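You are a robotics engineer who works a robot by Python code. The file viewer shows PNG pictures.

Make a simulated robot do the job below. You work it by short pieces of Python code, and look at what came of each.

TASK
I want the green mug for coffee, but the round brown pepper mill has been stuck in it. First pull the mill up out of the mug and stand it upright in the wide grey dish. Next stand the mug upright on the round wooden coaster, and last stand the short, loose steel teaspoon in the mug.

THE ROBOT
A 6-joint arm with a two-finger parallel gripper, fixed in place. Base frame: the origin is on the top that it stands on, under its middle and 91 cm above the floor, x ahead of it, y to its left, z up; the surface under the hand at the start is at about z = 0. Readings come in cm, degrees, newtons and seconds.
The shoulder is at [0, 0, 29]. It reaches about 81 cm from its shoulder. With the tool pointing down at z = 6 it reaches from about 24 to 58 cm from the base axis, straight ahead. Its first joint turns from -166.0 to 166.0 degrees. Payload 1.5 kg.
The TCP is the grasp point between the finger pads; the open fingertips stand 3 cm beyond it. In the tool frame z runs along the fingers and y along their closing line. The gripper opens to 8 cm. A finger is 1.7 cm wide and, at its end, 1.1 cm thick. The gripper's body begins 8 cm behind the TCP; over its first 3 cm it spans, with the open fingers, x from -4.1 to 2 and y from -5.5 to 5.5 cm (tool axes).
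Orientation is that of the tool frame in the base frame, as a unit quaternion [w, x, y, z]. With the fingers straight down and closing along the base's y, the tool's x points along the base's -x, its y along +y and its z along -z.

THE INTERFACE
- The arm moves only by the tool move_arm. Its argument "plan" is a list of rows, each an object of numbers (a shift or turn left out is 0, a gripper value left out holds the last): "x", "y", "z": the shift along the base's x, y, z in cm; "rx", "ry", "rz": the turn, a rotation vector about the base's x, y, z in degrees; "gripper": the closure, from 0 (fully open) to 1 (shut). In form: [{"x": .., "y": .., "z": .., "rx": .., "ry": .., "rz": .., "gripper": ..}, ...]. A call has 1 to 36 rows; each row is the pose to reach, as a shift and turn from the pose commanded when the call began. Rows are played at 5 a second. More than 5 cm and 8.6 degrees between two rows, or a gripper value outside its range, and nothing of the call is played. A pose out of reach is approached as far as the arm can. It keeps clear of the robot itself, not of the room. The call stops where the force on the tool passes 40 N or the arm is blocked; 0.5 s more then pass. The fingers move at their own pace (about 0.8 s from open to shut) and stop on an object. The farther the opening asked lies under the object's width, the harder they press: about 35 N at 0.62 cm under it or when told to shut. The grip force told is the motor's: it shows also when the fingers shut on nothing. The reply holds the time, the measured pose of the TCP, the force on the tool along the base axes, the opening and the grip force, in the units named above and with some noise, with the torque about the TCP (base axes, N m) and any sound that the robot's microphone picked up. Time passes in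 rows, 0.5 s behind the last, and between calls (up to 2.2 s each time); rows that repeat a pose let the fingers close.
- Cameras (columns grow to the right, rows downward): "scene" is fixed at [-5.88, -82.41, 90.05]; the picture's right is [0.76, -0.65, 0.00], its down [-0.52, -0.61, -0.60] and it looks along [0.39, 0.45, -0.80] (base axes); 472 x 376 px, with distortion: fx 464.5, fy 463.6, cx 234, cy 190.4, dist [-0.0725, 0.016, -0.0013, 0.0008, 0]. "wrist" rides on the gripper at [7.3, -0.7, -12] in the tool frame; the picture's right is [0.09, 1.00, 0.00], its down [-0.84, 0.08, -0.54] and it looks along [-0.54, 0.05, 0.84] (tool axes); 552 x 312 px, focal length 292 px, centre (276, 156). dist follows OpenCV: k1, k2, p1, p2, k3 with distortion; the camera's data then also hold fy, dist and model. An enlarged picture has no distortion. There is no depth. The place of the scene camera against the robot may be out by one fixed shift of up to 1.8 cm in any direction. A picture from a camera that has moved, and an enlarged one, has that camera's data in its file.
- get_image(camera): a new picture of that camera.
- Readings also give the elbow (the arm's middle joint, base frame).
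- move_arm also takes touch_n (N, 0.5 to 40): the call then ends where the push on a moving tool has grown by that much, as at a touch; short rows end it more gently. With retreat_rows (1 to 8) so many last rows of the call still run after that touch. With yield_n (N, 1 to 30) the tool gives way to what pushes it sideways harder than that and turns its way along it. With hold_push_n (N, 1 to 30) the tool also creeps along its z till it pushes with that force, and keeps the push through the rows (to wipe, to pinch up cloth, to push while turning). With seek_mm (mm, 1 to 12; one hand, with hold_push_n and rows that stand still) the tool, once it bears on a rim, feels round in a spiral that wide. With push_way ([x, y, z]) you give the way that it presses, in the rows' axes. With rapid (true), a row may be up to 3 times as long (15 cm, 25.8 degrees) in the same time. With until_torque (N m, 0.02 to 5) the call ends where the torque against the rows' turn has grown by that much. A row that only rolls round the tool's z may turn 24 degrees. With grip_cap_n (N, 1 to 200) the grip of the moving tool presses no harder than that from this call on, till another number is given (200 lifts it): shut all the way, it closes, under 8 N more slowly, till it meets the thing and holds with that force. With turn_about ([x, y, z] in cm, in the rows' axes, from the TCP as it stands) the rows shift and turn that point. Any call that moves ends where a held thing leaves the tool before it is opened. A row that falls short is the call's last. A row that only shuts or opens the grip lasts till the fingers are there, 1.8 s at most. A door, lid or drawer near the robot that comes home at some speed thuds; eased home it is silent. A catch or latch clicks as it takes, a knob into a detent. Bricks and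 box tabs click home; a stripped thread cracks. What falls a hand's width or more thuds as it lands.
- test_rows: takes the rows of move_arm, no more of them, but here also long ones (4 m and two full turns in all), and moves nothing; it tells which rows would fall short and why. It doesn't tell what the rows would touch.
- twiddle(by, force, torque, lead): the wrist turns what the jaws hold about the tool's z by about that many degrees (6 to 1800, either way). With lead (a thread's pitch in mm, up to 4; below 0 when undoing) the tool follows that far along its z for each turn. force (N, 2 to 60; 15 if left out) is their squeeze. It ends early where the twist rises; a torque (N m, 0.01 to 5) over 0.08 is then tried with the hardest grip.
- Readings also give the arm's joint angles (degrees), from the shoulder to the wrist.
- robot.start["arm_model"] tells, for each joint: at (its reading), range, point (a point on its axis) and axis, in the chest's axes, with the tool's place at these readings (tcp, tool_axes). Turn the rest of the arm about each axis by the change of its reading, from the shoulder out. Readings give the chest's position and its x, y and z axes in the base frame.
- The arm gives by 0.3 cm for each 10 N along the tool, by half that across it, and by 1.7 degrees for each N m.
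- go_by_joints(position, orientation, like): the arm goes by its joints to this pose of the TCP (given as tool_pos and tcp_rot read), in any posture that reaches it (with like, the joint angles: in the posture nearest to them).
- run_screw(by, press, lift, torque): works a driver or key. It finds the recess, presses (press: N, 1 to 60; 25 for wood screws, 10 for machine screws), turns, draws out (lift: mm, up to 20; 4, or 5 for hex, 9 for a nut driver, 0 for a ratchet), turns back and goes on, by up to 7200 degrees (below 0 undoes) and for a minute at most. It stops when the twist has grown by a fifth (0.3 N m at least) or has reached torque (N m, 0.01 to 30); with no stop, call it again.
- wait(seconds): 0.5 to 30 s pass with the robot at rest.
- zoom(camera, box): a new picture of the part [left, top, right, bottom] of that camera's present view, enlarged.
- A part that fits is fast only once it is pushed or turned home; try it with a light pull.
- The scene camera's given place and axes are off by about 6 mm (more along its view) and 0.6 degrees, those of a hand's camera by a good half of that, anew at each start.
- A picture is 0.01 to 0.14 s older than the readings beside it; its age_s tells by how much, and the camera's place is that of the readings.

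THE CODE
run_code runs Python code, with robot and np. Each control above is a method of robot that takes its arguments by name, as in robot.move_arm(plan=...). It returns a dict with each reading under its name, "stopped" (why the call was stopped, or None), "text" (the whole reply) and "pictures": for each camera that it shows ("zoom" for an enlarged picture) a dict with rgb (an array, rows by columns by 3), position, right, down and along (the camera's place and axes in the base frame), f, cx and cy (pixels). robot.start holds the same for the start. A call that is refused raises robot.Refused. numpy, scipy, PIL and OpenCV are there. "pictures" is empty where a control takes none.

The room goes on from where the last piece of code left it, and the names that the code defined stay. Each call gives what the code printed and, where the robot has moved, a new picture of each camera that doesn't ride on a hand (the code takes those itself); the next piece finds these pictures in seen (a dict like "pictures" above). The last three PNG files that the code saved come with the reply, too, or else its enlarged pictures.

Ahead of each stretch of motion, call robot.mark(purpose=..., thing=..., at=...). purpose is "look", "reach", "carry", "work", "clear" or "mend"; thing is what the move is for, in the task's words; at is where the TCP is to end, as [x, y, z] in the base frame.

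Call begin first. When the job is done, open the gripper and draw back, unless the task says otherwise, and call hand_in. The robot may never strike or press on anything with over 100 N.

Request:
begin()

```text
The code runs in /workdir/runs/start0.
time: 0.0
tool_pos: [25.46, -31.96, 28.52]
tcp_rot: [-0.001, 0.001, 1.0, 0.0]
contact_force: [-0.2, 0.7, -0.2]
ft_torque: [-0.03, -0.01, -0.03]
finger_gap: 7.97
grip_force: 0.1
joint angles: [51.5, 20.3, 0.0, 86.1, -25.6, 87.5, -77.0]
elbow: [8.3, -10.58, 56.13]
chest position: [-0.01, -0.1, 29.02]
chest axes: [[1.0, -0.0004, 0.0], [0.0004, 1.0, 0.0], [0.0, 0.0, 1.0]]
at 0 s; pictures: scene
```

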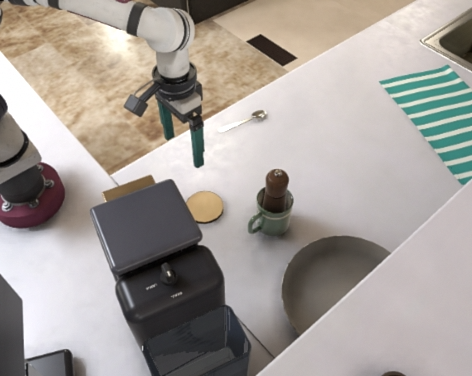

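```python
from PIL import Image
import cv2
print(robot.start.keys())
print(robot.start['arm_model'])
sc=robot.start['pictures']['scene']
print({k:v for k,v in sc.items() if k!='rgb'})
def save(p,name,s=1):
    im=Image.fromarray(p['rgb'])
    if s!=1: im=im.resize((int(im.width*s),int(im.height*s)),Image.LANCZOS)
    im.save(name)
w=robot.get_image(camera='wrist')['pictures']['wrist']
print({k:v for k,v in w.items() if k!='rgb'})
save(w,'w0.png',2)
save(sc,'s0.png',2.5)
z=robot.zoom(camera='scene',box=[225,155,325,245])['pictures']['zoom']
print({k:v for k,v in z.items() if k!='rgb'}, z['rgb'].shape)
save(z,'z0.png')
```

```text
dict_keys(['stopped', 'text', 'time', 'tool_pos', 'tcp_rot', 'contact_force', 'ft_torque', 'finger_gap', 'grip_force', 'joint angles', 'elbow', 'chest position', 'chest axes', 'pictures', 'arm_model'])
{'at': [51.45, 20.34, 0.0, 86.08, -25.57, 87.5, -77.0], 'range': [[-164.0, 164.0], [-84.0, 118.0], [0.0, 0.0], [2.0, 147.0], [-164.0, 164.0], [-164.0, 164.0], [-172.0, 172.0]], 'point': [[0.0, 0.0, -10.0], [0.0, 0.0, 0.0], [1.95, -2.45, 8.44], [8.25, -10.36, 27.09], [14.13, -17.74, 27.44], [25.52, -32.02, 22.06], [25.52, -32.02, 15.06]], 'axis': [[0.0, 0.0, -1.0], [0.7821, 0.6231, 0.0], [0.0, 0.0, 0.0], [0.7821, 0.6231, 0.0], [0.5977, -0.7502, -0.2826], [0.8441, 0.1941, -0.4999], [0.0004, 0.0, -1.0]], 'slides': [False, False, False, False, False, False, False], 'tcp': [25.52, -32.02, -0.44], 'tool_axes': [[-1.0, 0.0008, -0.0004], [0.0008, 1.0, 0.0], [0.0004, 0.0, -1.0]]}
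{'position': array([ -5.88, -82.41,  90.05]), 'right': array([ 0.7591, -0.651 ,  0.    ]), 'down': array([-0.5218, -0.6084, -0.598 ]), 'along': array([ 0.3893,  0.4539, -0.8015]), 'f': 464.5, 'cx': 234.0, 'cy': 190.4, 'fy': 463.6, 'dist': array([-0.0725,  0.016 , -0.0013,  0.0008,  0.    ]), 'model': 'radial', 'age_s': 0.057}
{'position': array([ 18.22, -32.63,  40.49]), 'right': array([-0.0892,  0.9961, -0.0014]), 'down': array([0.8364, 0.0757, 0.5428]), 'along': array([ 0.5408,  0.0472, -0.8399]), 'f': 291.8, 'cx': 276.0, 'cy': 156.0, 'age_s': 0.043}
{'position': array([ -5.88, -82.41,  90.05]), 'right': array([ 0.7591, -0.651 ,  0.    ]), 'down': array([-0.5218, -0.6084, -0.598 ]), 'along': array([ 0.3893,  0.4539, -0.8015]), 'f': 1931.6, 'cx': 64.9, 'cy': 147.8, 'age_s': 0.057} (376, 472, 3)
at 0 s; pictures: w0.png, s0.png, z0.png
```

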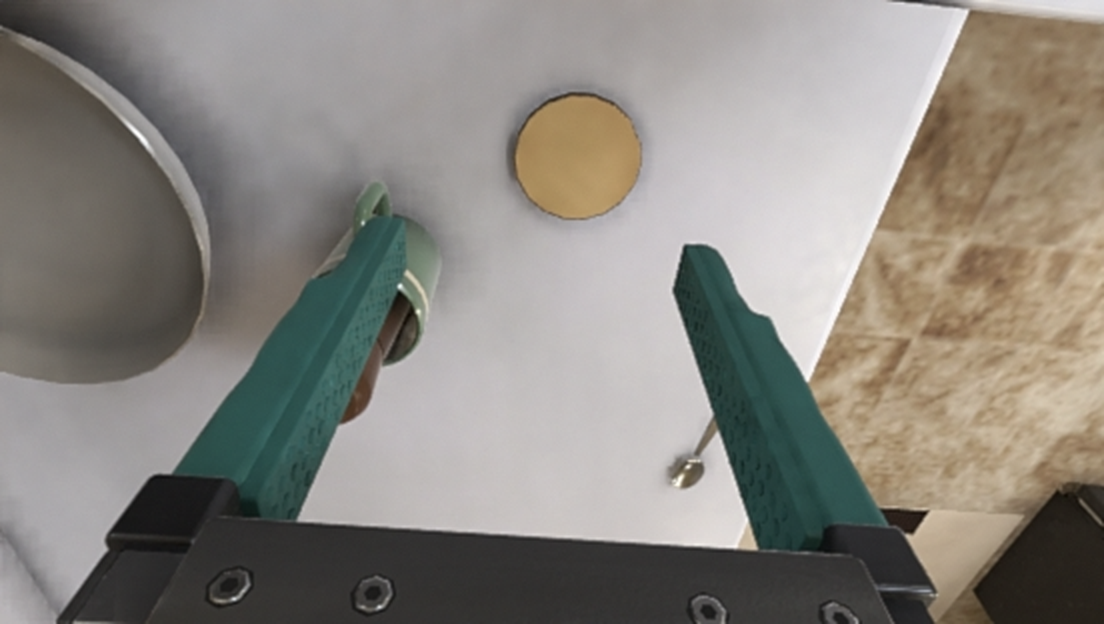

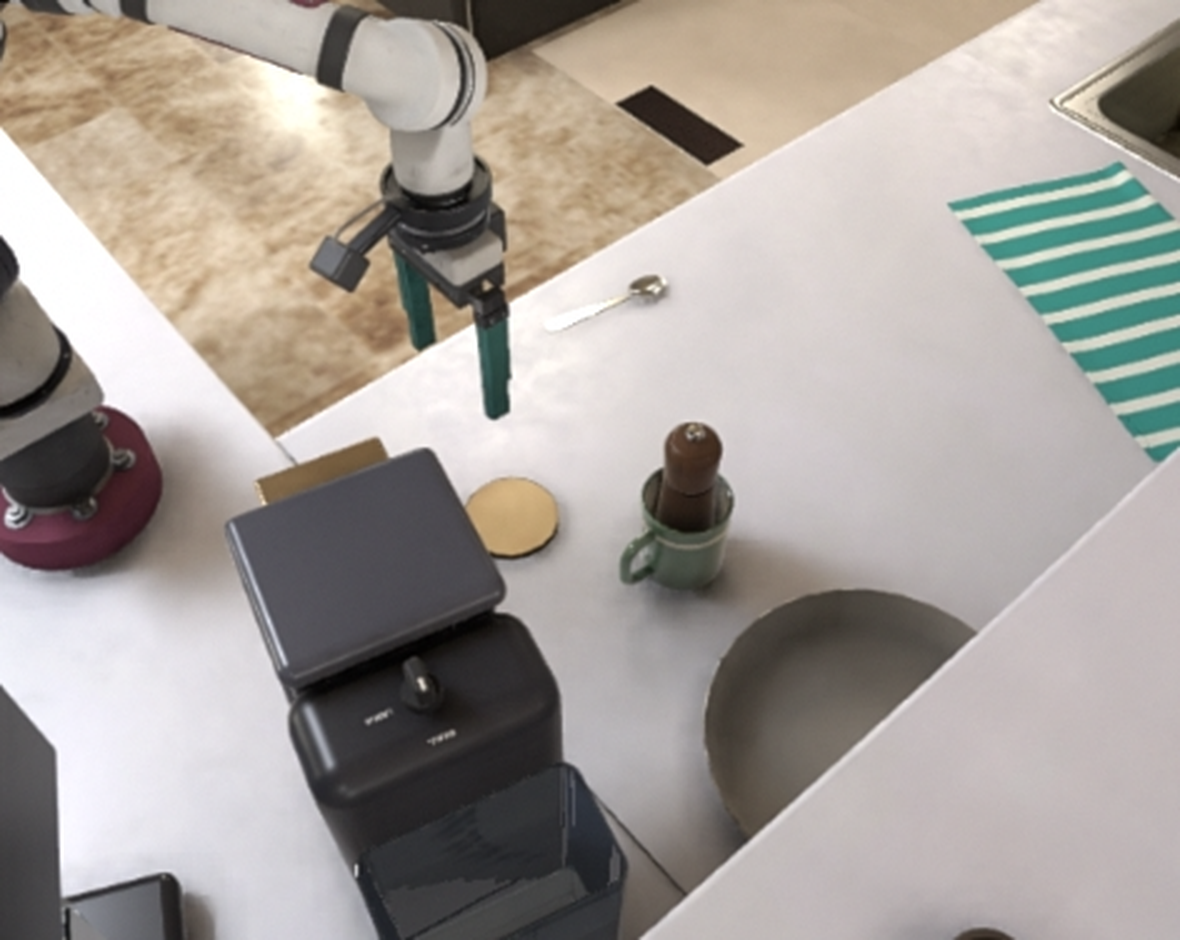

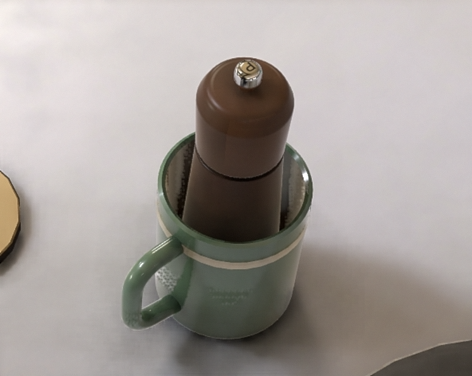

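```python
def ray(p,u,v):
    fy=p.get('fy',p['f'])
    if 'dist' in p and p['dist'] is not None:
        K=np.array([[p['f'],0,p['cx']],[0,fy,p['cy']],[0,0,1]])
        x,y=cv2.undistortPoints(np.array([[[u,v]]],float),K,np.array(p['dist'],float))[0,0]
    else:
        x=(u-p['cx'])/p['f'];y=(v-p['cy'])/fy
    d=np.array(p['along'])+x*np.array(p['right'])+y*np.array(p['down'])
    return np.array(p['position'],float),d/np.linalg.norm(d)
def onz(p,u,v,z=0):
    o,d=ray(p,u,v); return o+d*(z-o[2])/d[2]
def proj(p,X):
    X=np.atleast_2d(np.array(X,float))-np.array(p['position'])
    c=np.stack([X@np.array(p['right']),X@np.array(p['down']),X@np.array(p['along'])],1)
    K=np.array([[p['f'],0,p['cx']],[0,p.get('fy',p['f']),p['cy']],[0,0,1]])
    dist=np.array(p['dist'],float) if 'dist' in p else np.zeros(5)
    return cv2.projectPoints(c,np.zeros(3),np.zeros(3),K,dist)[0][:,0]
def tri(*obs):
    A=np.zeros((3,3));b=np.zeros(3);rs=[]
    for p,u,v in obs:
        o,d=ray(p,u,v);M=np.eye(3)-np.outer(d,d);A+=M;b+=M@o;rs.append((o,M))
    X=np.linalg.solve(A,b)
    return X,[round(float(np.linalg.norm(M@(X-o))),2) for o,M in rs]
def zoom(cam,box,name=None,s=2):
    z=robot.zoom(camera=cam,box=box)['pictures']['zoom']
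    if name: save(z,name,s)
    return z
np.set_printoptions(precision=2,suppress=True)
zmug=z; w0=w
zsp=zoom('scene',[205,90,284,153],'zsp.png')
zco=zoom('scene',[165,175,244,238],'zco.png')
zd=zoom('scene',[260,210,420,350],'zd.png')
print('coaster',onz(w0,289,78,0.5),onz(sc,204.6,206.5,0.5))
print('spoon bowl',onz(w0,343.5,236,0.5),onz(sc,259,115,0.5))
print('spoon end',onz(sc,218,130,0.5))
```

```text
coaster [ 30.94 -29.73   0.5 ] [ 29.31 -30.79   0.5 ]
spoon bowl [ 61.57 -15.37   0.5 ] [ 59.64 -16.54   0.5 ]
spoon end [ 47.48 -13.63   0.5 ]
at 0 s; pictures: zsp.png, zco.png, zd.png
```

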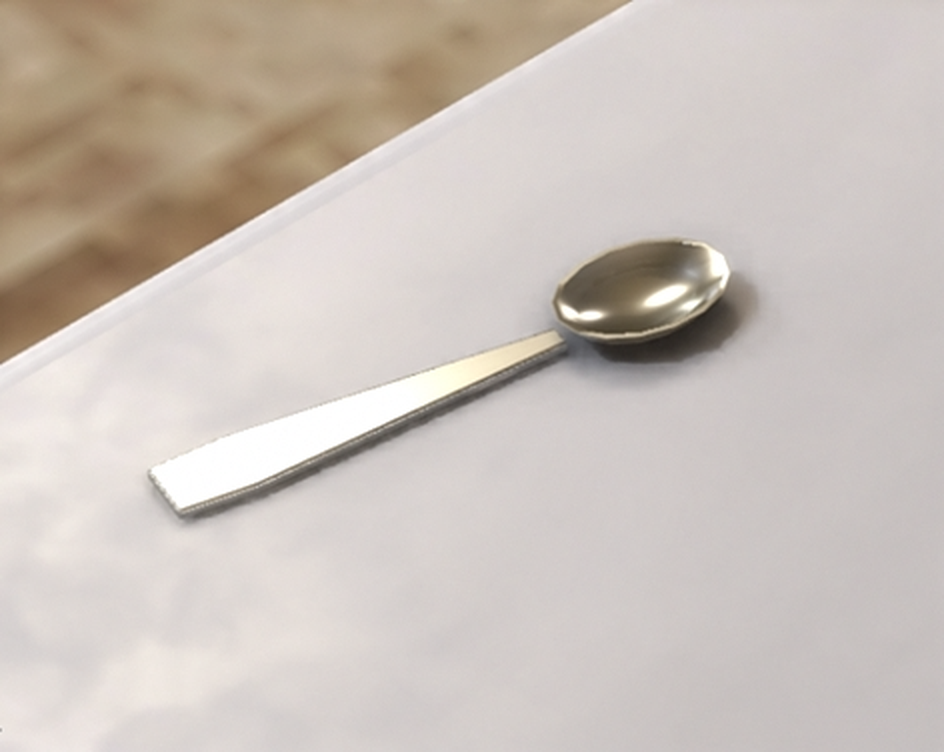

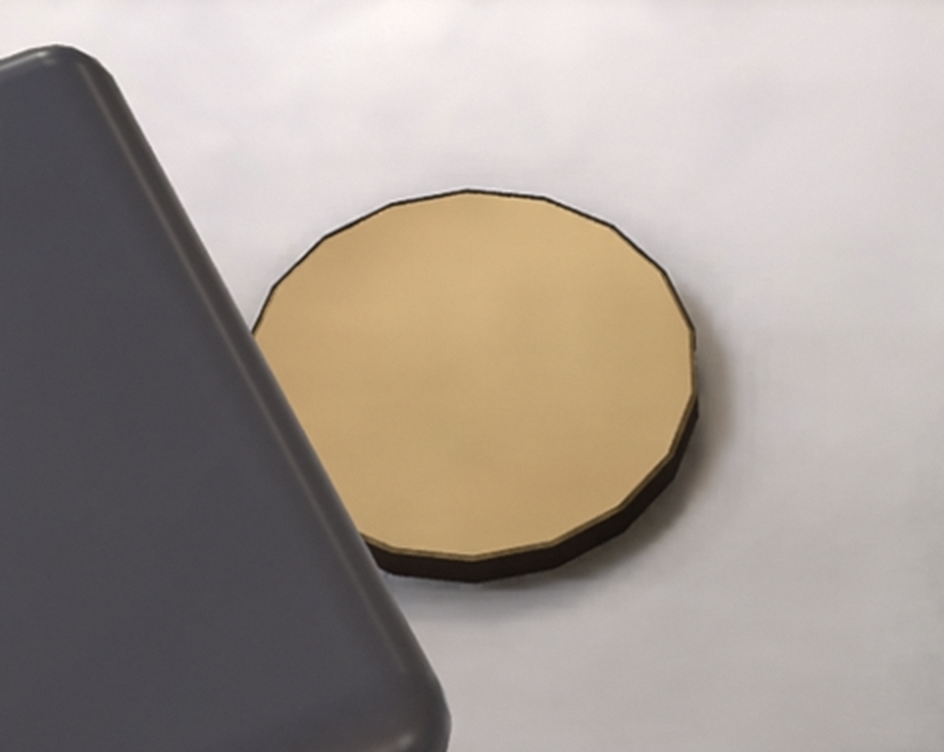

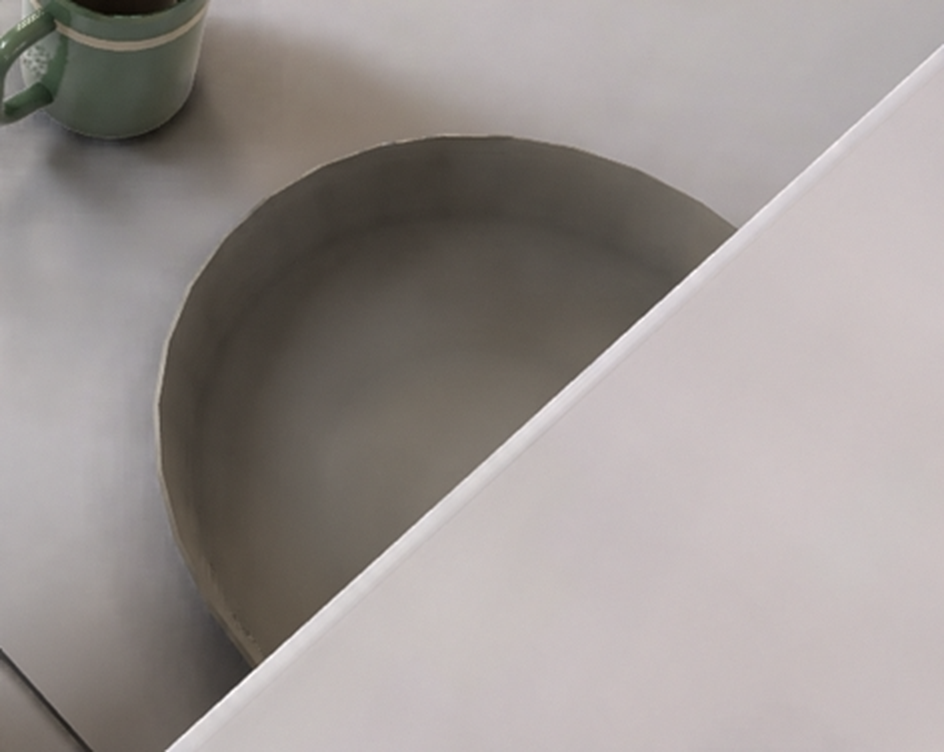

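```python
for h in [0,10,15,20,30,40,50]:
    print(h,onz(sc,257,376,h),onz(sc,472,181,h))
print('wall line in wrist', onz(w0,0,265),onz(w0,30,308))
print('counter edge w', onz(w0,484,6),onz(w0,405,190),onz(w0,369,273))
print('counter edge s', onz(sc,111,175),onz(sc,287,72),onz(sc,412,0))
print('other edge w',onz(w0,484,6),onz(w0,550,11),'s',onz(sc,111,175),onz(sc,0,52))
for h in [20,25,30,35]:
    print('machine',h,[onz(sc,u/2.5,v/2.5,h) for u,v in [(228,522),(430,450),(505,595),(290,685),(560,690),(625,865)]])
zw1=zoom('wrist',[0,0,276,220],'zw1.png')
zw2=zoom('wrist',[130,80,270,220],'zw2.png')
zw3=zoom('wrist',[0,156,200,312],'zw3.png')
```

```text
0 [ 12.71 -67.36   0.  ] [ 84.89 -67.94   0.  ]
10 [ 10.65 -69.03  10.  ] [ 74.81 -69.55  10.  ]
15 [  9.62 -69.87  15.  ] [ 69.77 -70.35  15.  ]
20 [  8.58 -70.7   20.  ] [ 64.73 -71.16  20.  ]
30 [  6.52 -72.37  30.  ] [ 54.65 -72.76  30.  ]
40 [  4.45 -74.04  40.  ] [ 44.57 -74.37  40.  ]
50 [  2.39 -75.72  50.  ] [ 34.49 -75.98  50.  ]
wall line in wrist [ 77.93 -87.82   0.  ] [ 94.81 -87.48   0.  ]
counter edge w [19.93 -6.66  0.  ] [49.41 -6.77  0.  ] [73.34 -6.94  0.  ]
counter edge s [17.68 -7.8   0.  ] [78.89 -8.02  0.  ] [141.94  -8.18   0.  ]
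other edge w [19.93 -6.66  0.  ] [19.73  1.81  0.  ] s [17.68 -7.8   0.  ] [16.91 59.6   0.  ]
machine 20 [array([  5.42, -28.85,  20.  ]), array([ 20.74, -33.11,  20.  ]), array([ 17.11, -47.  ,  20.  ]), array([  1.81, -43.16,  20.  ]), array([ 15.33, -55.13,  20.  ]), array([ 10.78, -66.7 ,  20.  ])]
machine 25 [array([  4.61, -32.67,  25.  ]), array([ 18.84, -36.63,  25.  ]), array([ 15.47, -49.53,  25.  ]), array([  1.26, -45.97,  25.  ]), array([ 13.82, -57.08,  25.  ]), array([  9.59, -67.82,  25.  ])]
machine 30 [array([  3.81, -36.49,  30.  ]), array([ 16.94, -40.15,  30.  ]), array([ 13.83, -52.05,  30.  ]), array([  0.71, -48.77,  30.  ]), array([ 12.3 , -59.02,  30.  ]), array([  8.4 , -68.94,  30.  ])]
machine 35 [array([  3.  , -40.32,  35.  ]), array([ 15.04, -43.67,  35.  ]), array([ 12.19, -54.58,  35.  ]), array([  0.17, -51.57,  35.  ]), array([ 10.79, -60.97,  35.  ]), array([  7.21, -70.06,  35.  ])]
at 0 s; pictures: zw1.png, zw2.png, zw3.png
```

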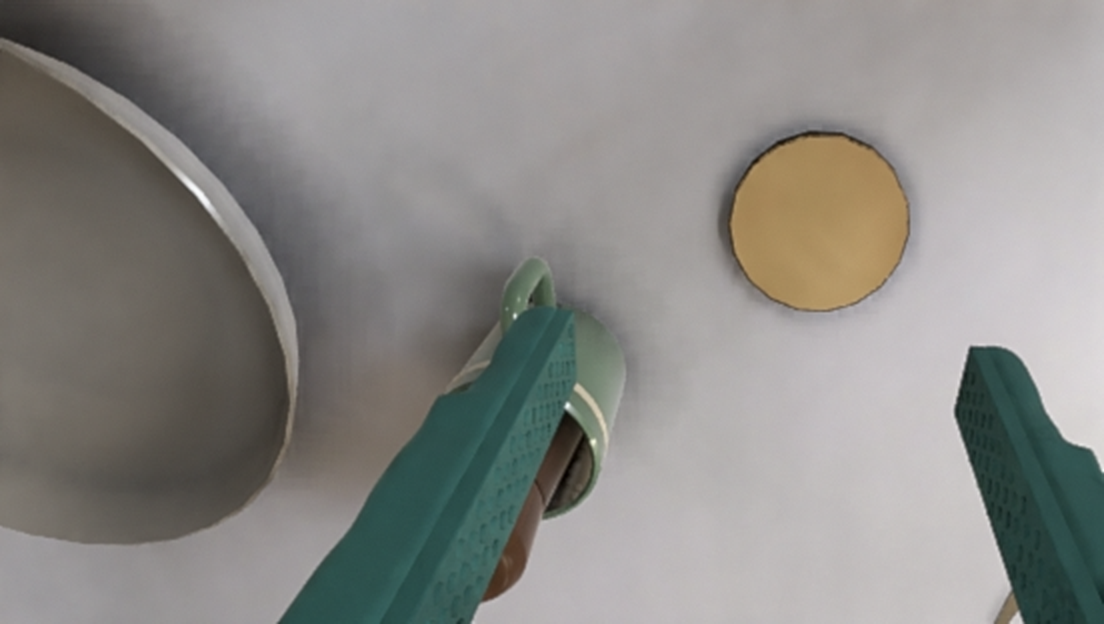

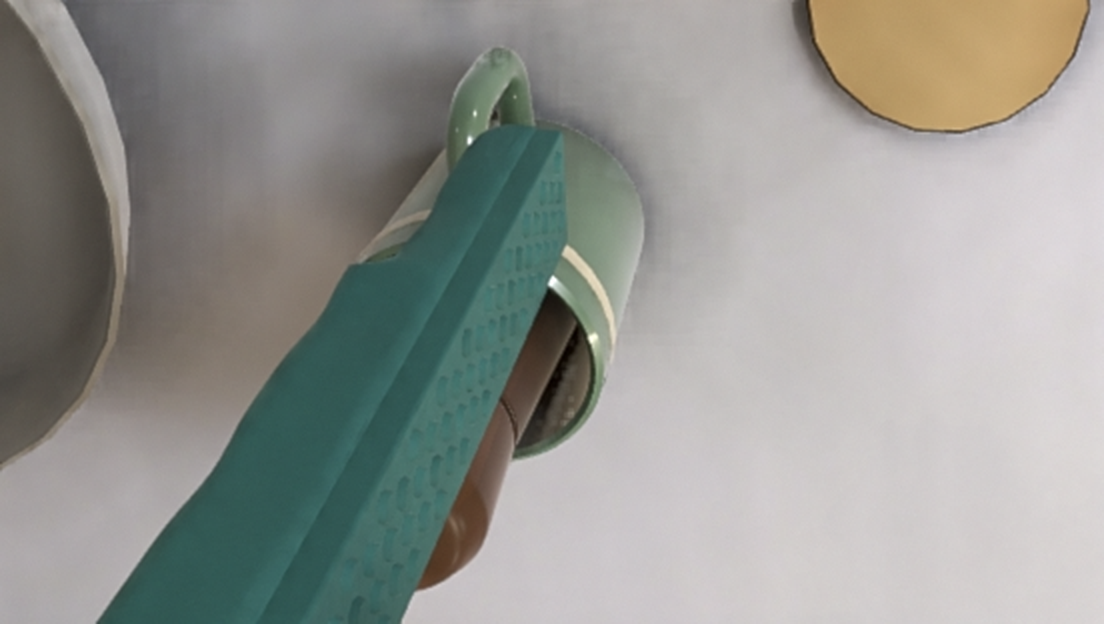

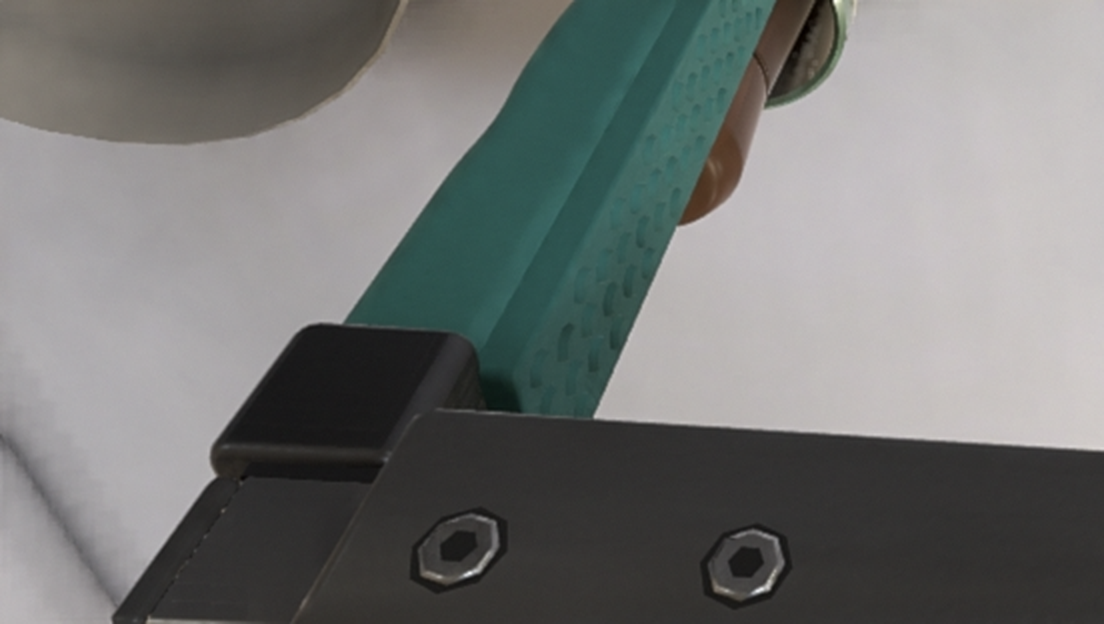

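```python
zf=zoom('scene',[140,105,219,175],'zf.png')
zb=zoom('scene',[0,155,90,235],'zb.png')
zm=zoom('scene',[232,162,322,240],'zm.png',2.5)
tp=np.array(robot.start['tool_pos'])
for sy in (-1,1):
  for yy in (4,5.1):
    for xx in (-.85,.85):
        print(sy*yy,xx,proj(zf,tp+[xx,sy*yy,-3])*2)
print(proj(zb,[0,0,0])*2)
```

```text
-4 -0.85 [[641.24 590.79]]
-4 0.85 [[719.39 541.81]]
-5.1 -0.85 [[680.93 628.25]]
-5.1 0.85 [[759.24 578.69]]
4 -0.85 [[366.05 331.09]]
4 0.85 [[443.07 286.04]]
5.1 -0.85 [[329.98 297.04]]
5.1 0.85 [[406.83 252.5 ]]
[[358.85 355.59]]
at 0 s; pictures: zf.png, zb.png, zm.png
```

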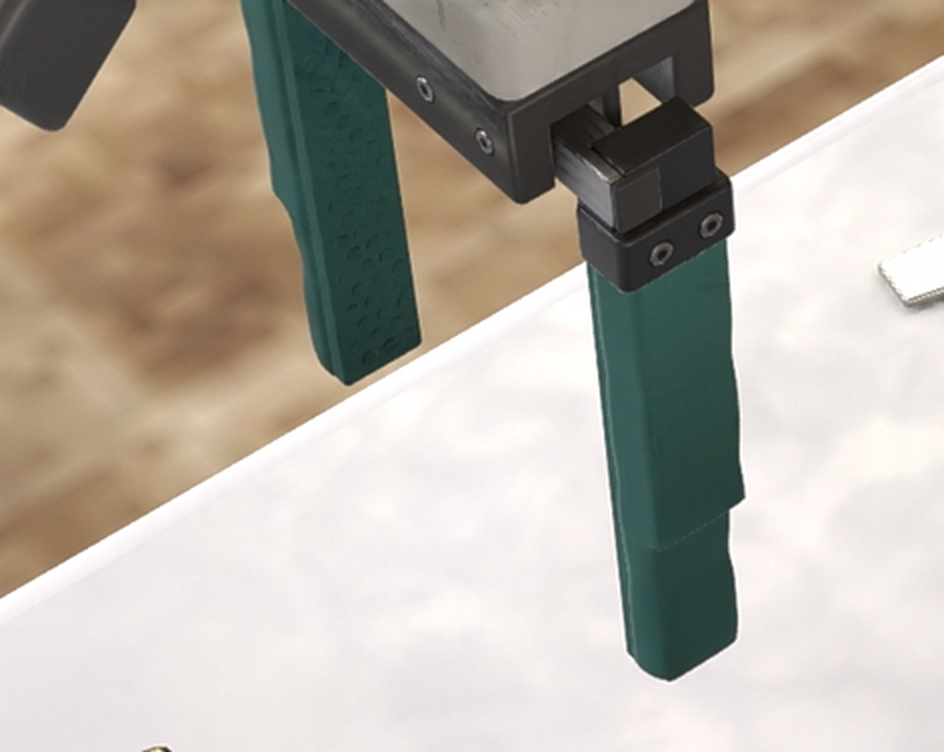

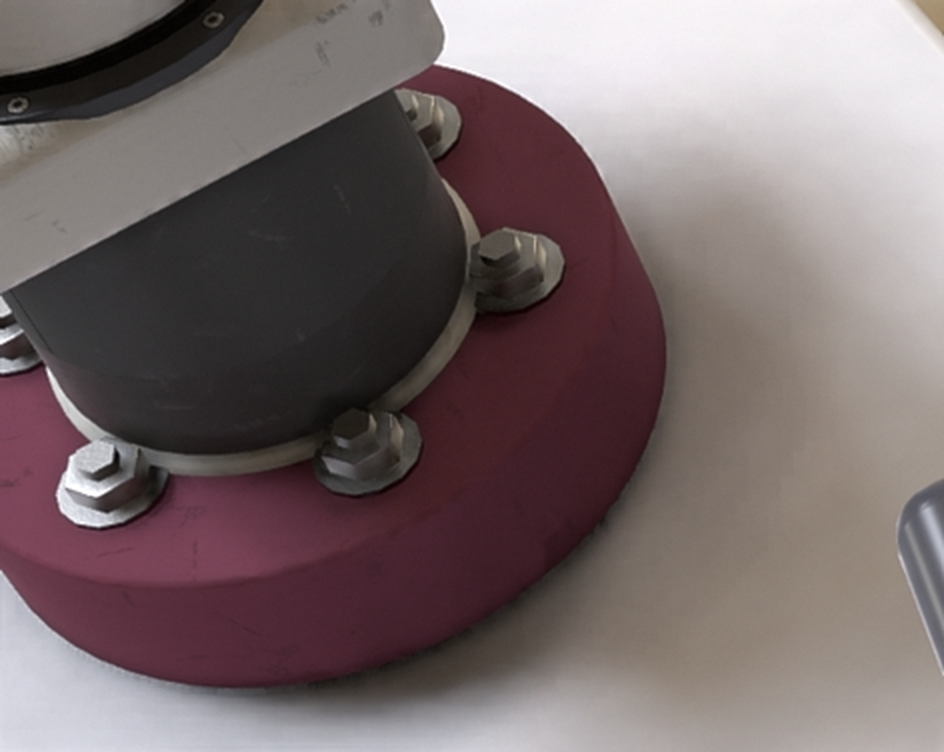

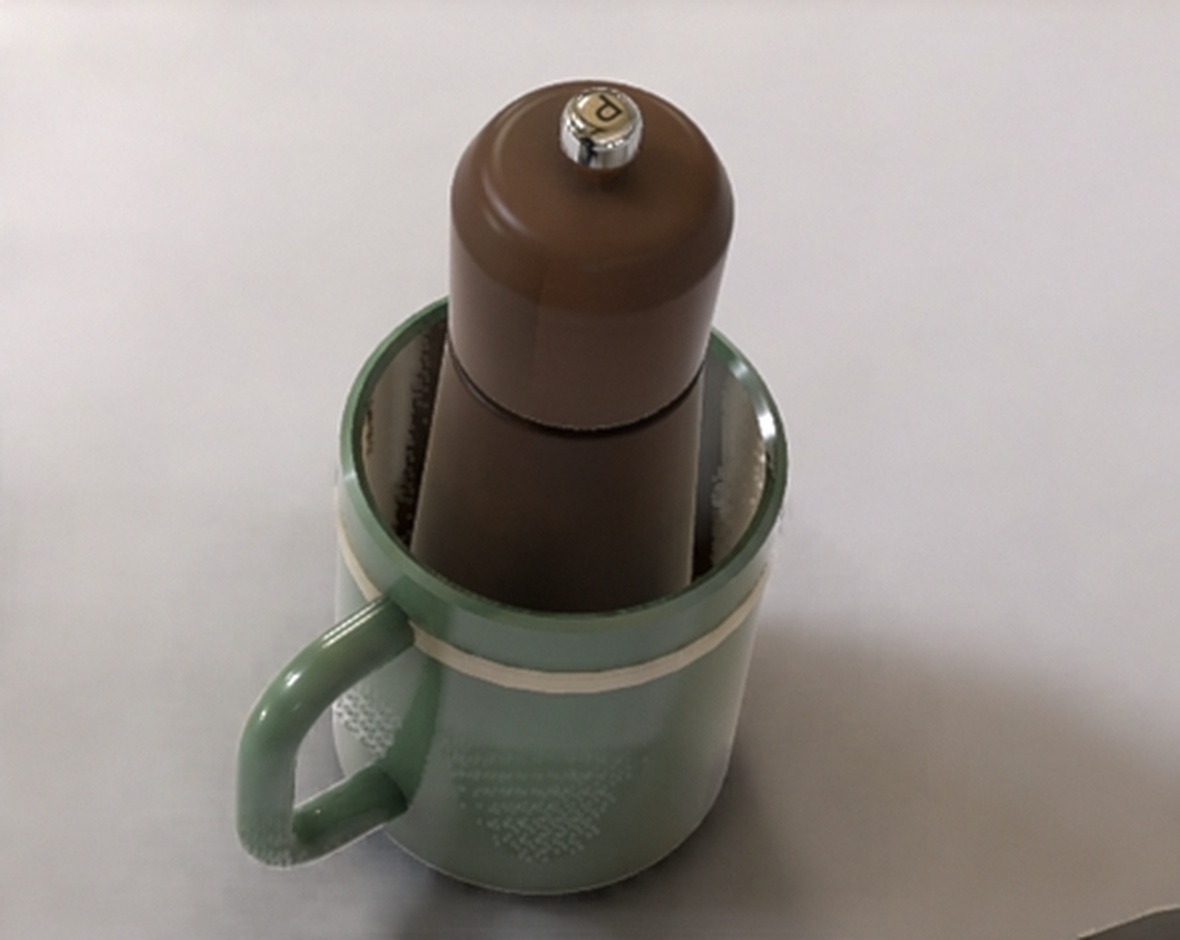

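```python
zwc=zoom('wrist',[225,40,355,114],'zwc.png')
zws=zoom('wrist',[300,200,400,256],'zws.png')
zwf=zoom('wrist',[300,110,400,166],'zwf.png')
for xx in (-.85,.85):
    print(xx,proj(zwf,tp+[xx,4,-3])*2, proj(zw2,tp+[xx,-4,-3])*2)
for p in (w0,zw1,zw2,zwc,zws,zwf): print(p['position'],p['along'].tolist())
```

```text
-0.85 [[548.31  29.57]] [[574.    90.25]]
0.85 [[476.31 322.11]] [[579.6  213.99]]
[ 18.22 -32.63  40.49] [0.5408, 0.0472, -0.8399]
[ 18.22 -32.63  40.49] [0.5408, 0.0472, -0.8399]
[ 18.22 -32.63  40.49] [0.5408, 0.0472, -0.8399]
[ 18.22 -32.63  40.49] [0.5408, 0.0472, -0.8399]
[ 18.22 -32.63  40.49] [0.5408, 0.0472, -0.8399]
[ 18.22 -32.63  40.49] [0.5408, 0.0472, -0.8399]
at 0 s; pictures: zwc.png, zws.png, zwf.png
```

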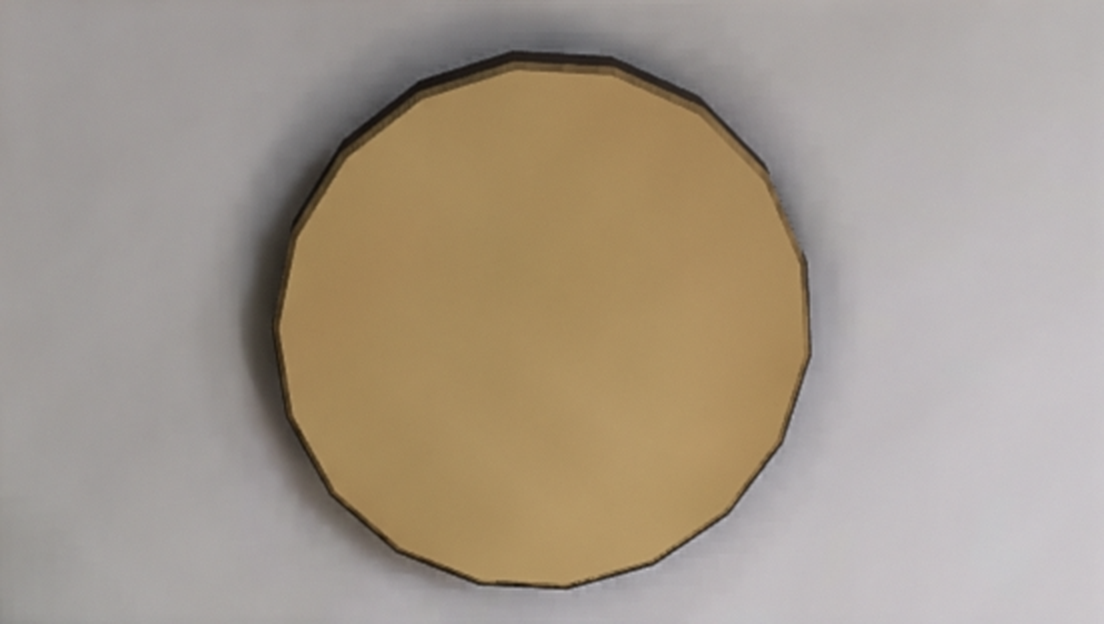

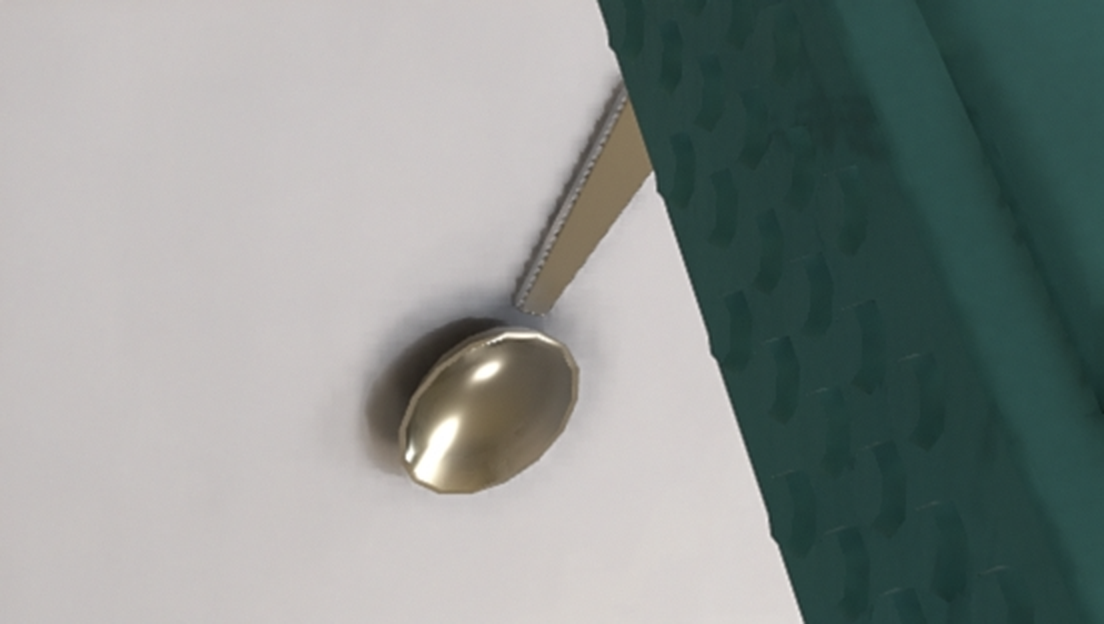

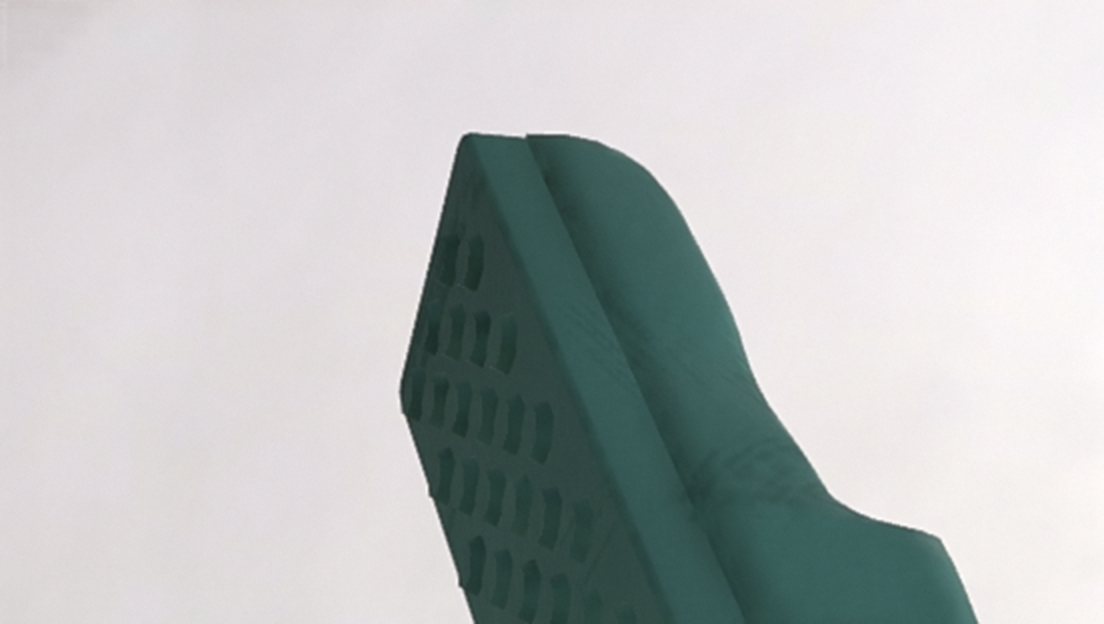

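```python
from scipy.spatial.transform import Rotation as Rot, Slerp
from scipy.optimize import least_squares
def Rq(q): return Rot.from_quat([q[1],q[2],q[3],q[0]])
def corr(p,t,r):
    # t, r in the camera's own axes
    M=np.stack([p['right'],p['down'],p['along']],1).astype(float)
    q=dict(p); q['position']=np.array(p['position'])+M@t
    M2=M@Rot.from_rotvec(np.radians(r)).as_matrix()
    q['right'],q['down'],q['along']=M2.T
    return q
def isS(p): return abs(p['position'][2]-90.05)<.01
P={} # name: (value, prior sigma or None)
def par(n,v,s=None): P[n]=[np.atleast_1d(np.array(v,float)),s,np.atleast_1d(np.array(v,float))]
par('st',[0,0,0],1.1);par('sr',[0,0,0],.4);par('wt',[0,0,0],.3);par('wr',[0,0,0],.25)
par('tip',[3,.82,4.0],[.1,.05,.04]);par('baseR',9);par('co',[31,-29.7,.6,4.5],[9,9,.15,9]);par('mug',[39,-44]);par('rim',[9,4]);par('mb',[.2,3.8],[.15,9])
par('dish',[38,-64,5,13]);par('neck',[58,-15,.3],[9,9,.15]);par('edge',[-6.7,0]);par('mill',[39,-44]);par('groove',[12,2.2]);par('knob',17)
OBS=[]
def C(p,V): return corr(p,V['st'],V['sr']) if isS(p) else corr(p,V['wt'],V['wr'])
def px(u,v,s): return (u+.5)/s-.5,(v+.5)/s-.5
def o_pt(p,s,uv,fn,sig=.05):
    def f(V):
        q=C(p,V);o,d=ray(q,uv[0]/s,uv[1]/s);e=fn(V)-o;e=e-d*(e@d)
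        return np.array([e@q['right'],e@q['down']])/sig
    OBS.append(f)
def o_circ(p,s,uvs,fn,sig=.07):
    def f(V):
        q=C(p,V);cx,cy,cz,r=fn(V)
        return np.array([np.hypot(*(onz(q,u/s,v/s,cz)[:2]-[cx,cy]))-r for u,v in uvs])/sig
    OBS.append(f)
tp0=np.array([25.5,-32,28.52])
ft=lambda sx,sy:(lambda V: tp0+[sx*V['tip'][1],sy*V['tip'][2],-V['tip'][0]])
o_pt(zwf,2,(463,130),ft(-1,1),.04);o_pt(zwf,2,(398,404),ft(1,1),.04)
o_pt(zw2,2,(564,127),ft(-1,-1),.04);o_pt(zw2,2,(567,244),ft(1,-1),.04)
o_pt(zf,2,(348,387),ft(-1,1));o_pt(zf,2,(422,344),ft(1,1));o_pt(zf,2,(626,652),ft(-1,-1))
o_circ(zb,2,[(665,340),(655,425),(610,515),(530,590),(430,650),(330,680),(230,687),(130,672),(50,630)],lambda V:(0,0,0,V['baseR'][0]),.1)
o_circ(zco,2,[(470,190),(545,197),(612,225),(665,272),(695,332),(697,395),(674,457),(622,510),(553,545),(472,560),(390,553),(272,288),(322,237),(392,203)],lambda V:V['co'])
o_circ(zwc,2,[(513,61),(612,66),(700,105),(770,175),(807,260),(811,355),(783,443),(728,515),(655,564),(568,588),(480,584),(397,551),(330,494),(287,417),(274,328),(292,236),(342,153),(418,92)],lambda V:V['co'])
rimf=lambda V:(*V['mug'],*V['rim'])
o_circ(zm,2.5,[(445,297),(385,340),(350,395),(341,445),(352,500),(400,570),(480,612),(570,625),(660,612),(740,565),(780,505),(788,455),(770,390),(715,326)],rimf)
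o_circ(zw2,2,[(515,459),(555,446),(590,415),(607,370),(598,325),(555,281)],rimf,.1)
mbf=lambda V:(*V['mug'],*V['mb'])
o_circ(zm,2.5,[(400,850),(460,882),(540,894),(620,880),(690,835),(725,780)],mbf,.1)
o_circ(zw2,2,[(545,122),(590,140),(625,172),(643,210)],mbf,.1)
o_circ(zd,2,[(255,668),(205,590),(172,520),(156,410),(188,290),(260,205),(380,146),(460,133),(560,143),(650,175),(735,228)],lambda V:V['dish'],.15)
o_circ(zw1,2,[(0,527),(100,545),(200,531),(260,490),(288,430),(288,360),(262,290),(205,205),(120,125),(0,50)],lambda V:V['dish'],.2)
o_pt(zsp,2,(560,335),lambda V:V['neck'],.07);o_pt(zws,2,(536,313),lambda V:V['neck'],.07)
o_circ(zm,2.5,[(448,345),(475,390),(520,420),(580,433),(640,424),(685,395),(706,360)],lambda V:(*V['mill'],*V['groove']))
o_circ(zw2,2,[(502,403),(512,418),(517,440)],lambda V:(*V['mill'],*V['groove']),.1)
o_pt(zm,2.5,(603,110),lambda V:np.r_[V['mill'],V['knob']])
def solve(show=True):
    names=list(P);x0=np.concatenate([P[n][0] for n in names])
    def un(x):
        V={};i=0
        for n in names: k=len(P[n][0]);V[n]=x[i:i+k];i+=k
        return V
    def res(x):
        V=un(x);r=[f(V) for f in OBS]
        r+=[(V[n]-P[n][2])/np.array(P[n][1]) for n in names if P[n][1] is not None]
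        return np.concatenate(r)
    s=least_squares(res,x0,loss='soft_l1',f_scale=2)
    V=un(s.x);S=un(np.sqrt(np.diag(np.linalg.pinv(s.jac.T@s.jac))))
    for n in names:
        P[n][0]=V[n]
        if show: print(n,V[n],'+-',S[n])
    print([round(float(np.sqrt(np.mean(f(V)**2))),1) for f in OBS])
    return V
V=solve()
```

```text
st [0.54 0.14 1.33] +- [0.23 0.32 0.36]
sr [ 0.85 -0.2   0.02] +- [0.2  0.16 0.12]
wt [ 0.21 -0.31 -0.68] +- [0.07 0.07 0.13]
wr [ 0.11  0.15 -0.16] +- [0.18 0.19 0.13]
tip [2.99 0.83 4.02] +- [0.09 0.02 0.03]
baseR [8.45] +- [0.08]
co [ 30.6  -29.46   0.66   4.5 ] +- [0.1  0.09 0.12 0.02]
mug [ 39.79 -42.89] +- [0.12 0.1 ]
rim [9.08 3.94] +- [0.12 0.03]
mb [0.19 3.76] +- [0.13 0.07]
dish [ 36.86 -67.34   6.02  13.23] +- [0.16 0.22 0.18 0.11]
neck [ 59.12 -14.31   0.24] +- [0.27 0.2  0.14]
edge [-7.37  0.35] +- [0. 0.]
mill [ 39.77 -42.93] +- [0.12 0.09]
groove [12.65  2.29] +- [0.18 0.06]
knob [18.48] +- [0.15]
[0.3, 0.7, 0.8, 0.3, 0.4, 0.4, 0.2, 0.5, 0.3, 0.1, 0.6, 1.0, 0.5, 0.6, 0.4, 0.4, 0.3, 0.3, 0.1, 0.2, 0.1]
at 0 s; pictures: none, as the robot has not moved
```

```python
AM=robot.start['arm_model']
q0=np.array(AM['at']);AX=np.array(AM['axis']);PT=np.array(AM['point'])+[0,0,29];RG=np.array(AM['range'])
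T0=np.array(AM['tcp'])+[0,0,29];R0=Rot.from_matrix(np.array(AM['tool_axes']).T).as_matrix()
idx=[0,1,3,4,5,6]
def fk(q):
    R=np.eye(3);t=np.zeros(3);pts={}
    for i in idx:
        pts[i]=R@PT[i]+t
        Ri=Rot.from_rotvec(AX[i]/np.linalg.norm(AX[i])*np.radians(q[i]-q0[i])).as_matrix()
        t=R@(PT[i]-Ri@PT[i])+t;R=R@Ri
    return R@T0+t,R@R0,pts
def ik(p,R,qs):
    R=R.as_matrix() if isinstance(R,Rot) else R
    def f(x):
        q=np.zeros(7);q[idx]=x;a,b,_=fk(q)
        return np.r_[a-p,20*Rot.from_matrix(b@R.T).as_rotvec(),1e-4*(x-np.array(qs)[idx])]
    s=least_squares(f,np.clip(np.array(qs,float)[idx],RG[idx,0]+.01,RG[idx,1]-.01),bounds=(RG[idx,0],RG[idx,1]))
    q=np.zeros(7);q[idx]=s.x
    return q,float(np.linalg.norm(s.fun[:6]))
RD=Rot.from_matrix(np.diag([-1.,1,-1]))
def ori(yaw,tilt):
    # fingers point toward azimuth yaw by tilt from straight down; camera on the near/under side
    return Rot.from_euler('z',yaw,degrees=True)*Rot.from_euler('y',-tilt,degrees=True)*RD
print(ori(-50,45).as_matrix())
def interp(way,step=4.,astep=7.):
    out=[]
    for (p0,r0),(p1,r1) in zip(way[:-1],way[1:]):
        p0=np.array(p0,float);p1=np.array(p1,float)
        n=max(1,int(np.ceil(max(np.linalg.norm(p1-p0)/step,np.degrees((r1*r0.inv()).magnitude())/astep))))
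        rv=(r1*r0.inv()).as_rotvec()
        for k in range(1,n+1): out.append((p0+(p1-p0)*k/n,Rot.from_rotvec(rv*k/n)*r0))
    return out
def sim(poses,q,show=False):
    Q=[np.array(q,float)];E=[]
    for w in poses:
        q,e=ik(w[0],w[1],q);Q.append(q);E.append(e)
        if show: print(np.round(w[0],1),np.round(q),round(e,2))
    Q=np.array(Q);return Q,max(E)
for yaw in (-30,-50,-70,-90):
  for tilt in (35,45,60,70):
    R=ori(yaw,tilt);a=R.apply([0,0,1]);g=np.array([39.8,-42.9,15])
    way=[(tp0,RD),(g-a*8,R),(g,R),(g+[0,0,10.5],R),([36.5,-61,25],R),([36.5,-61,15.5],R)]
    Q,e=sim(interp(way),q0)
    print(yaw,tilt,'err',round(e,2),'maxstep',np.abs(np.diff(Q,axis=0)).max(0).round(),'min j6',np.abs(Q[:,5]).min().round(),'min elbow',Q[:,3].min().round(),'end',Q[-1].round())
scc=C(sc,V)
print('tray',[onz(scc,u/2.5,v/2.5,2) for u,v in [(256,480),(378,437)]])
for h in [20,25,30,35]:
    print('machine',h,[onz(scc,u/2.5,v/2.5,h) for u,v in [(228,522),(430,450),(505,595),(560,690),(625,865)]])
zdc=C(zd,V)
print('dish floor',[np.hypot(*(onz(zdc,u/2,v/2,.8)[:2]-V['dish'][:2])).round(1) for u,v in [(205,390),(260,290),(350,235),(460,213),(570,228),(660,265)]])
```

```text
[[-0.45  0.77  0.45]
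 [ 0.54  0.64 -0.54]
 [-0.71  0.   -0.71]]
-30 35 err 2.42 maxstep [ 3. 16.  0. 31. 10. 17.  5.] min j6 25.0 min elbow 12.0 end [ 65.  80.   0.  12.   4.  67. -60.]
-30 45 err 0.43 maxstep [ 3. 17.  0. 32. 28. 17. 21.] min j6 19.0 min elbow 12.0 end [ 67.  74.   0.  28.  22.  53. -69.]
-30 60 err 0.0 maxstep [ 3.  8.  0. 16. 26. 10. 24.] min j6 28.0 min elbow 48.0 end [  69.   68.    0.   51.   68.   39. -108.]
-30 70 err 2.08 maxstep [ 4.  7.  0. 14. 25. 10. 23.] min j6 30.0 min elbow 57.0 end [  70.   69.    0.   57.   91.   45. -134.]
-50 35 err 1.27 maxstep [ 4. 11.  0. 20.  6. 12. 15.] min j6 17.0 min elbow 12.0 end [ 61.  80.   0.  12.  -9.  63. -31.]
-50 45 err 4.77 maxstep [ 3.  8.  0.  8. 83. 11. 84.] min j6 4.0 min elbow 61.0 end [  58.   60.    0.   61.  164.  -12. -164.]
-50 60 err 2.83 maxstep [ 3.  8.  0. 11. 72. 11. 64.] min j6 7.0 min elbow 64.0 end [  62.   61.    0.   66.  115.   14. -129.]
-50 70 err 5.09 maxstep [ 3.  7.  0. 10. 53. 11. 46.] min j6 11.0 min elbow 71.0 end [  63.   62.    0.   71.  144.   30. -166.]
-70 35 err 1.33 maxstep [ 4. 11.  0. 20.  8. 11. 14.] min j6 30.0 min elbow 12.0 end [ 57.  80.   0.  12. -26.  63.  -1.]
-70 45 err 0.0 maxstep [ 4.  9.  0. 17. 16.  8. 24.] min j6 24.0 min elbow 38.0 end [ 56.  65.   0.  47. -31.  30.  23.]
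-70 60 err 0.0 maxstep [ 4.  5.  0. 10. 42. 10. 49.] min j6 14.0 min elbow 63.0 end [  55.   61.    0.   65. -116.   16.  116.]
-70 70 err 0.0 maxstep [ 5.  5.  0.  9. 56. 11. 60.] min j6 8.0 min elbow 71.0 end [  55.   63.    0.   71. -154.   31.  146.]
-90 35 err 2.58 maxstep [ 4. 10.  0. 18.  5.  7. 12.] min j6 50.0 min elbow 12.0 end [ 53.  80.   0.  12. -42.  68.  25.]
-90 45 err 0.64 maxstep [ 4. 13.  0. 25.  8.  9. 14.] min j6 41.0 min elbow 12.0 end [ 51.  77.   0.  22. -51.  57.  40.]
-90 60 err 0.0 maxstep [ 4.  6.  0. 12. 15.  8. 22.] min j6 30.0 min elbow 46.0 end [ 49.  69.   0.  49. -87.  42.  86.]
-90 70 err 0.0 maxstep [ 4.  5.  0. 10. 21.  9. 27.] min j6 25.0 min elbow 54.0 end [  48.   70.    0.   54. -112.   47.  108.]
tray [array([ 14.21, -11.28,   2.  ]), array([ 26.05, -14.48,   2.  ])]
machine 20 [array([  6.63, -28.01,  20.  ]), array([ 21.91, -32.19,  20.  ]), array([ 18.24, -46.13,  20.  ]), array([ 16.45, -54.25,  20.  ]), array([ 11.92, -65.77,  20.  ])]
machine 25 [array([  5.78, -31.95,  25.  ]), array([ 19.95, -35.82,  25.  ]), array([ 16.55, -48.75,  25.  ]), array([ 14.89, -56.28,  25.  ]), array([ 10.69, -66.97,  25.  ])]
machine 30 [array([  4.94, -35.88,  30.  ]), array([ 18.  , -39.45,  30.  ]), array([ 14.87, -51.37,  30.  ]), array([ 13.33, -58.31,  30.  ]), array([  9.46, -68.16,  30.  ])]
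machine 35 [array([  4.09, -39.82,  35.  ]), array([ 16.04, -43.09,  35.  ]), array([ 13.18, -53.99,  35.  ]), array([ 11.78, -60.35,  35.  ]), array([  8.23, -69.36,  35.  ])]
dish floor [np.float64(11.6), np.float64(12.2), np.float64(12.3), np.float64(12.7), np.float64(12.9), np.float64(13.2)]
at 0 s; pictures: none, as the robot has not moved
```

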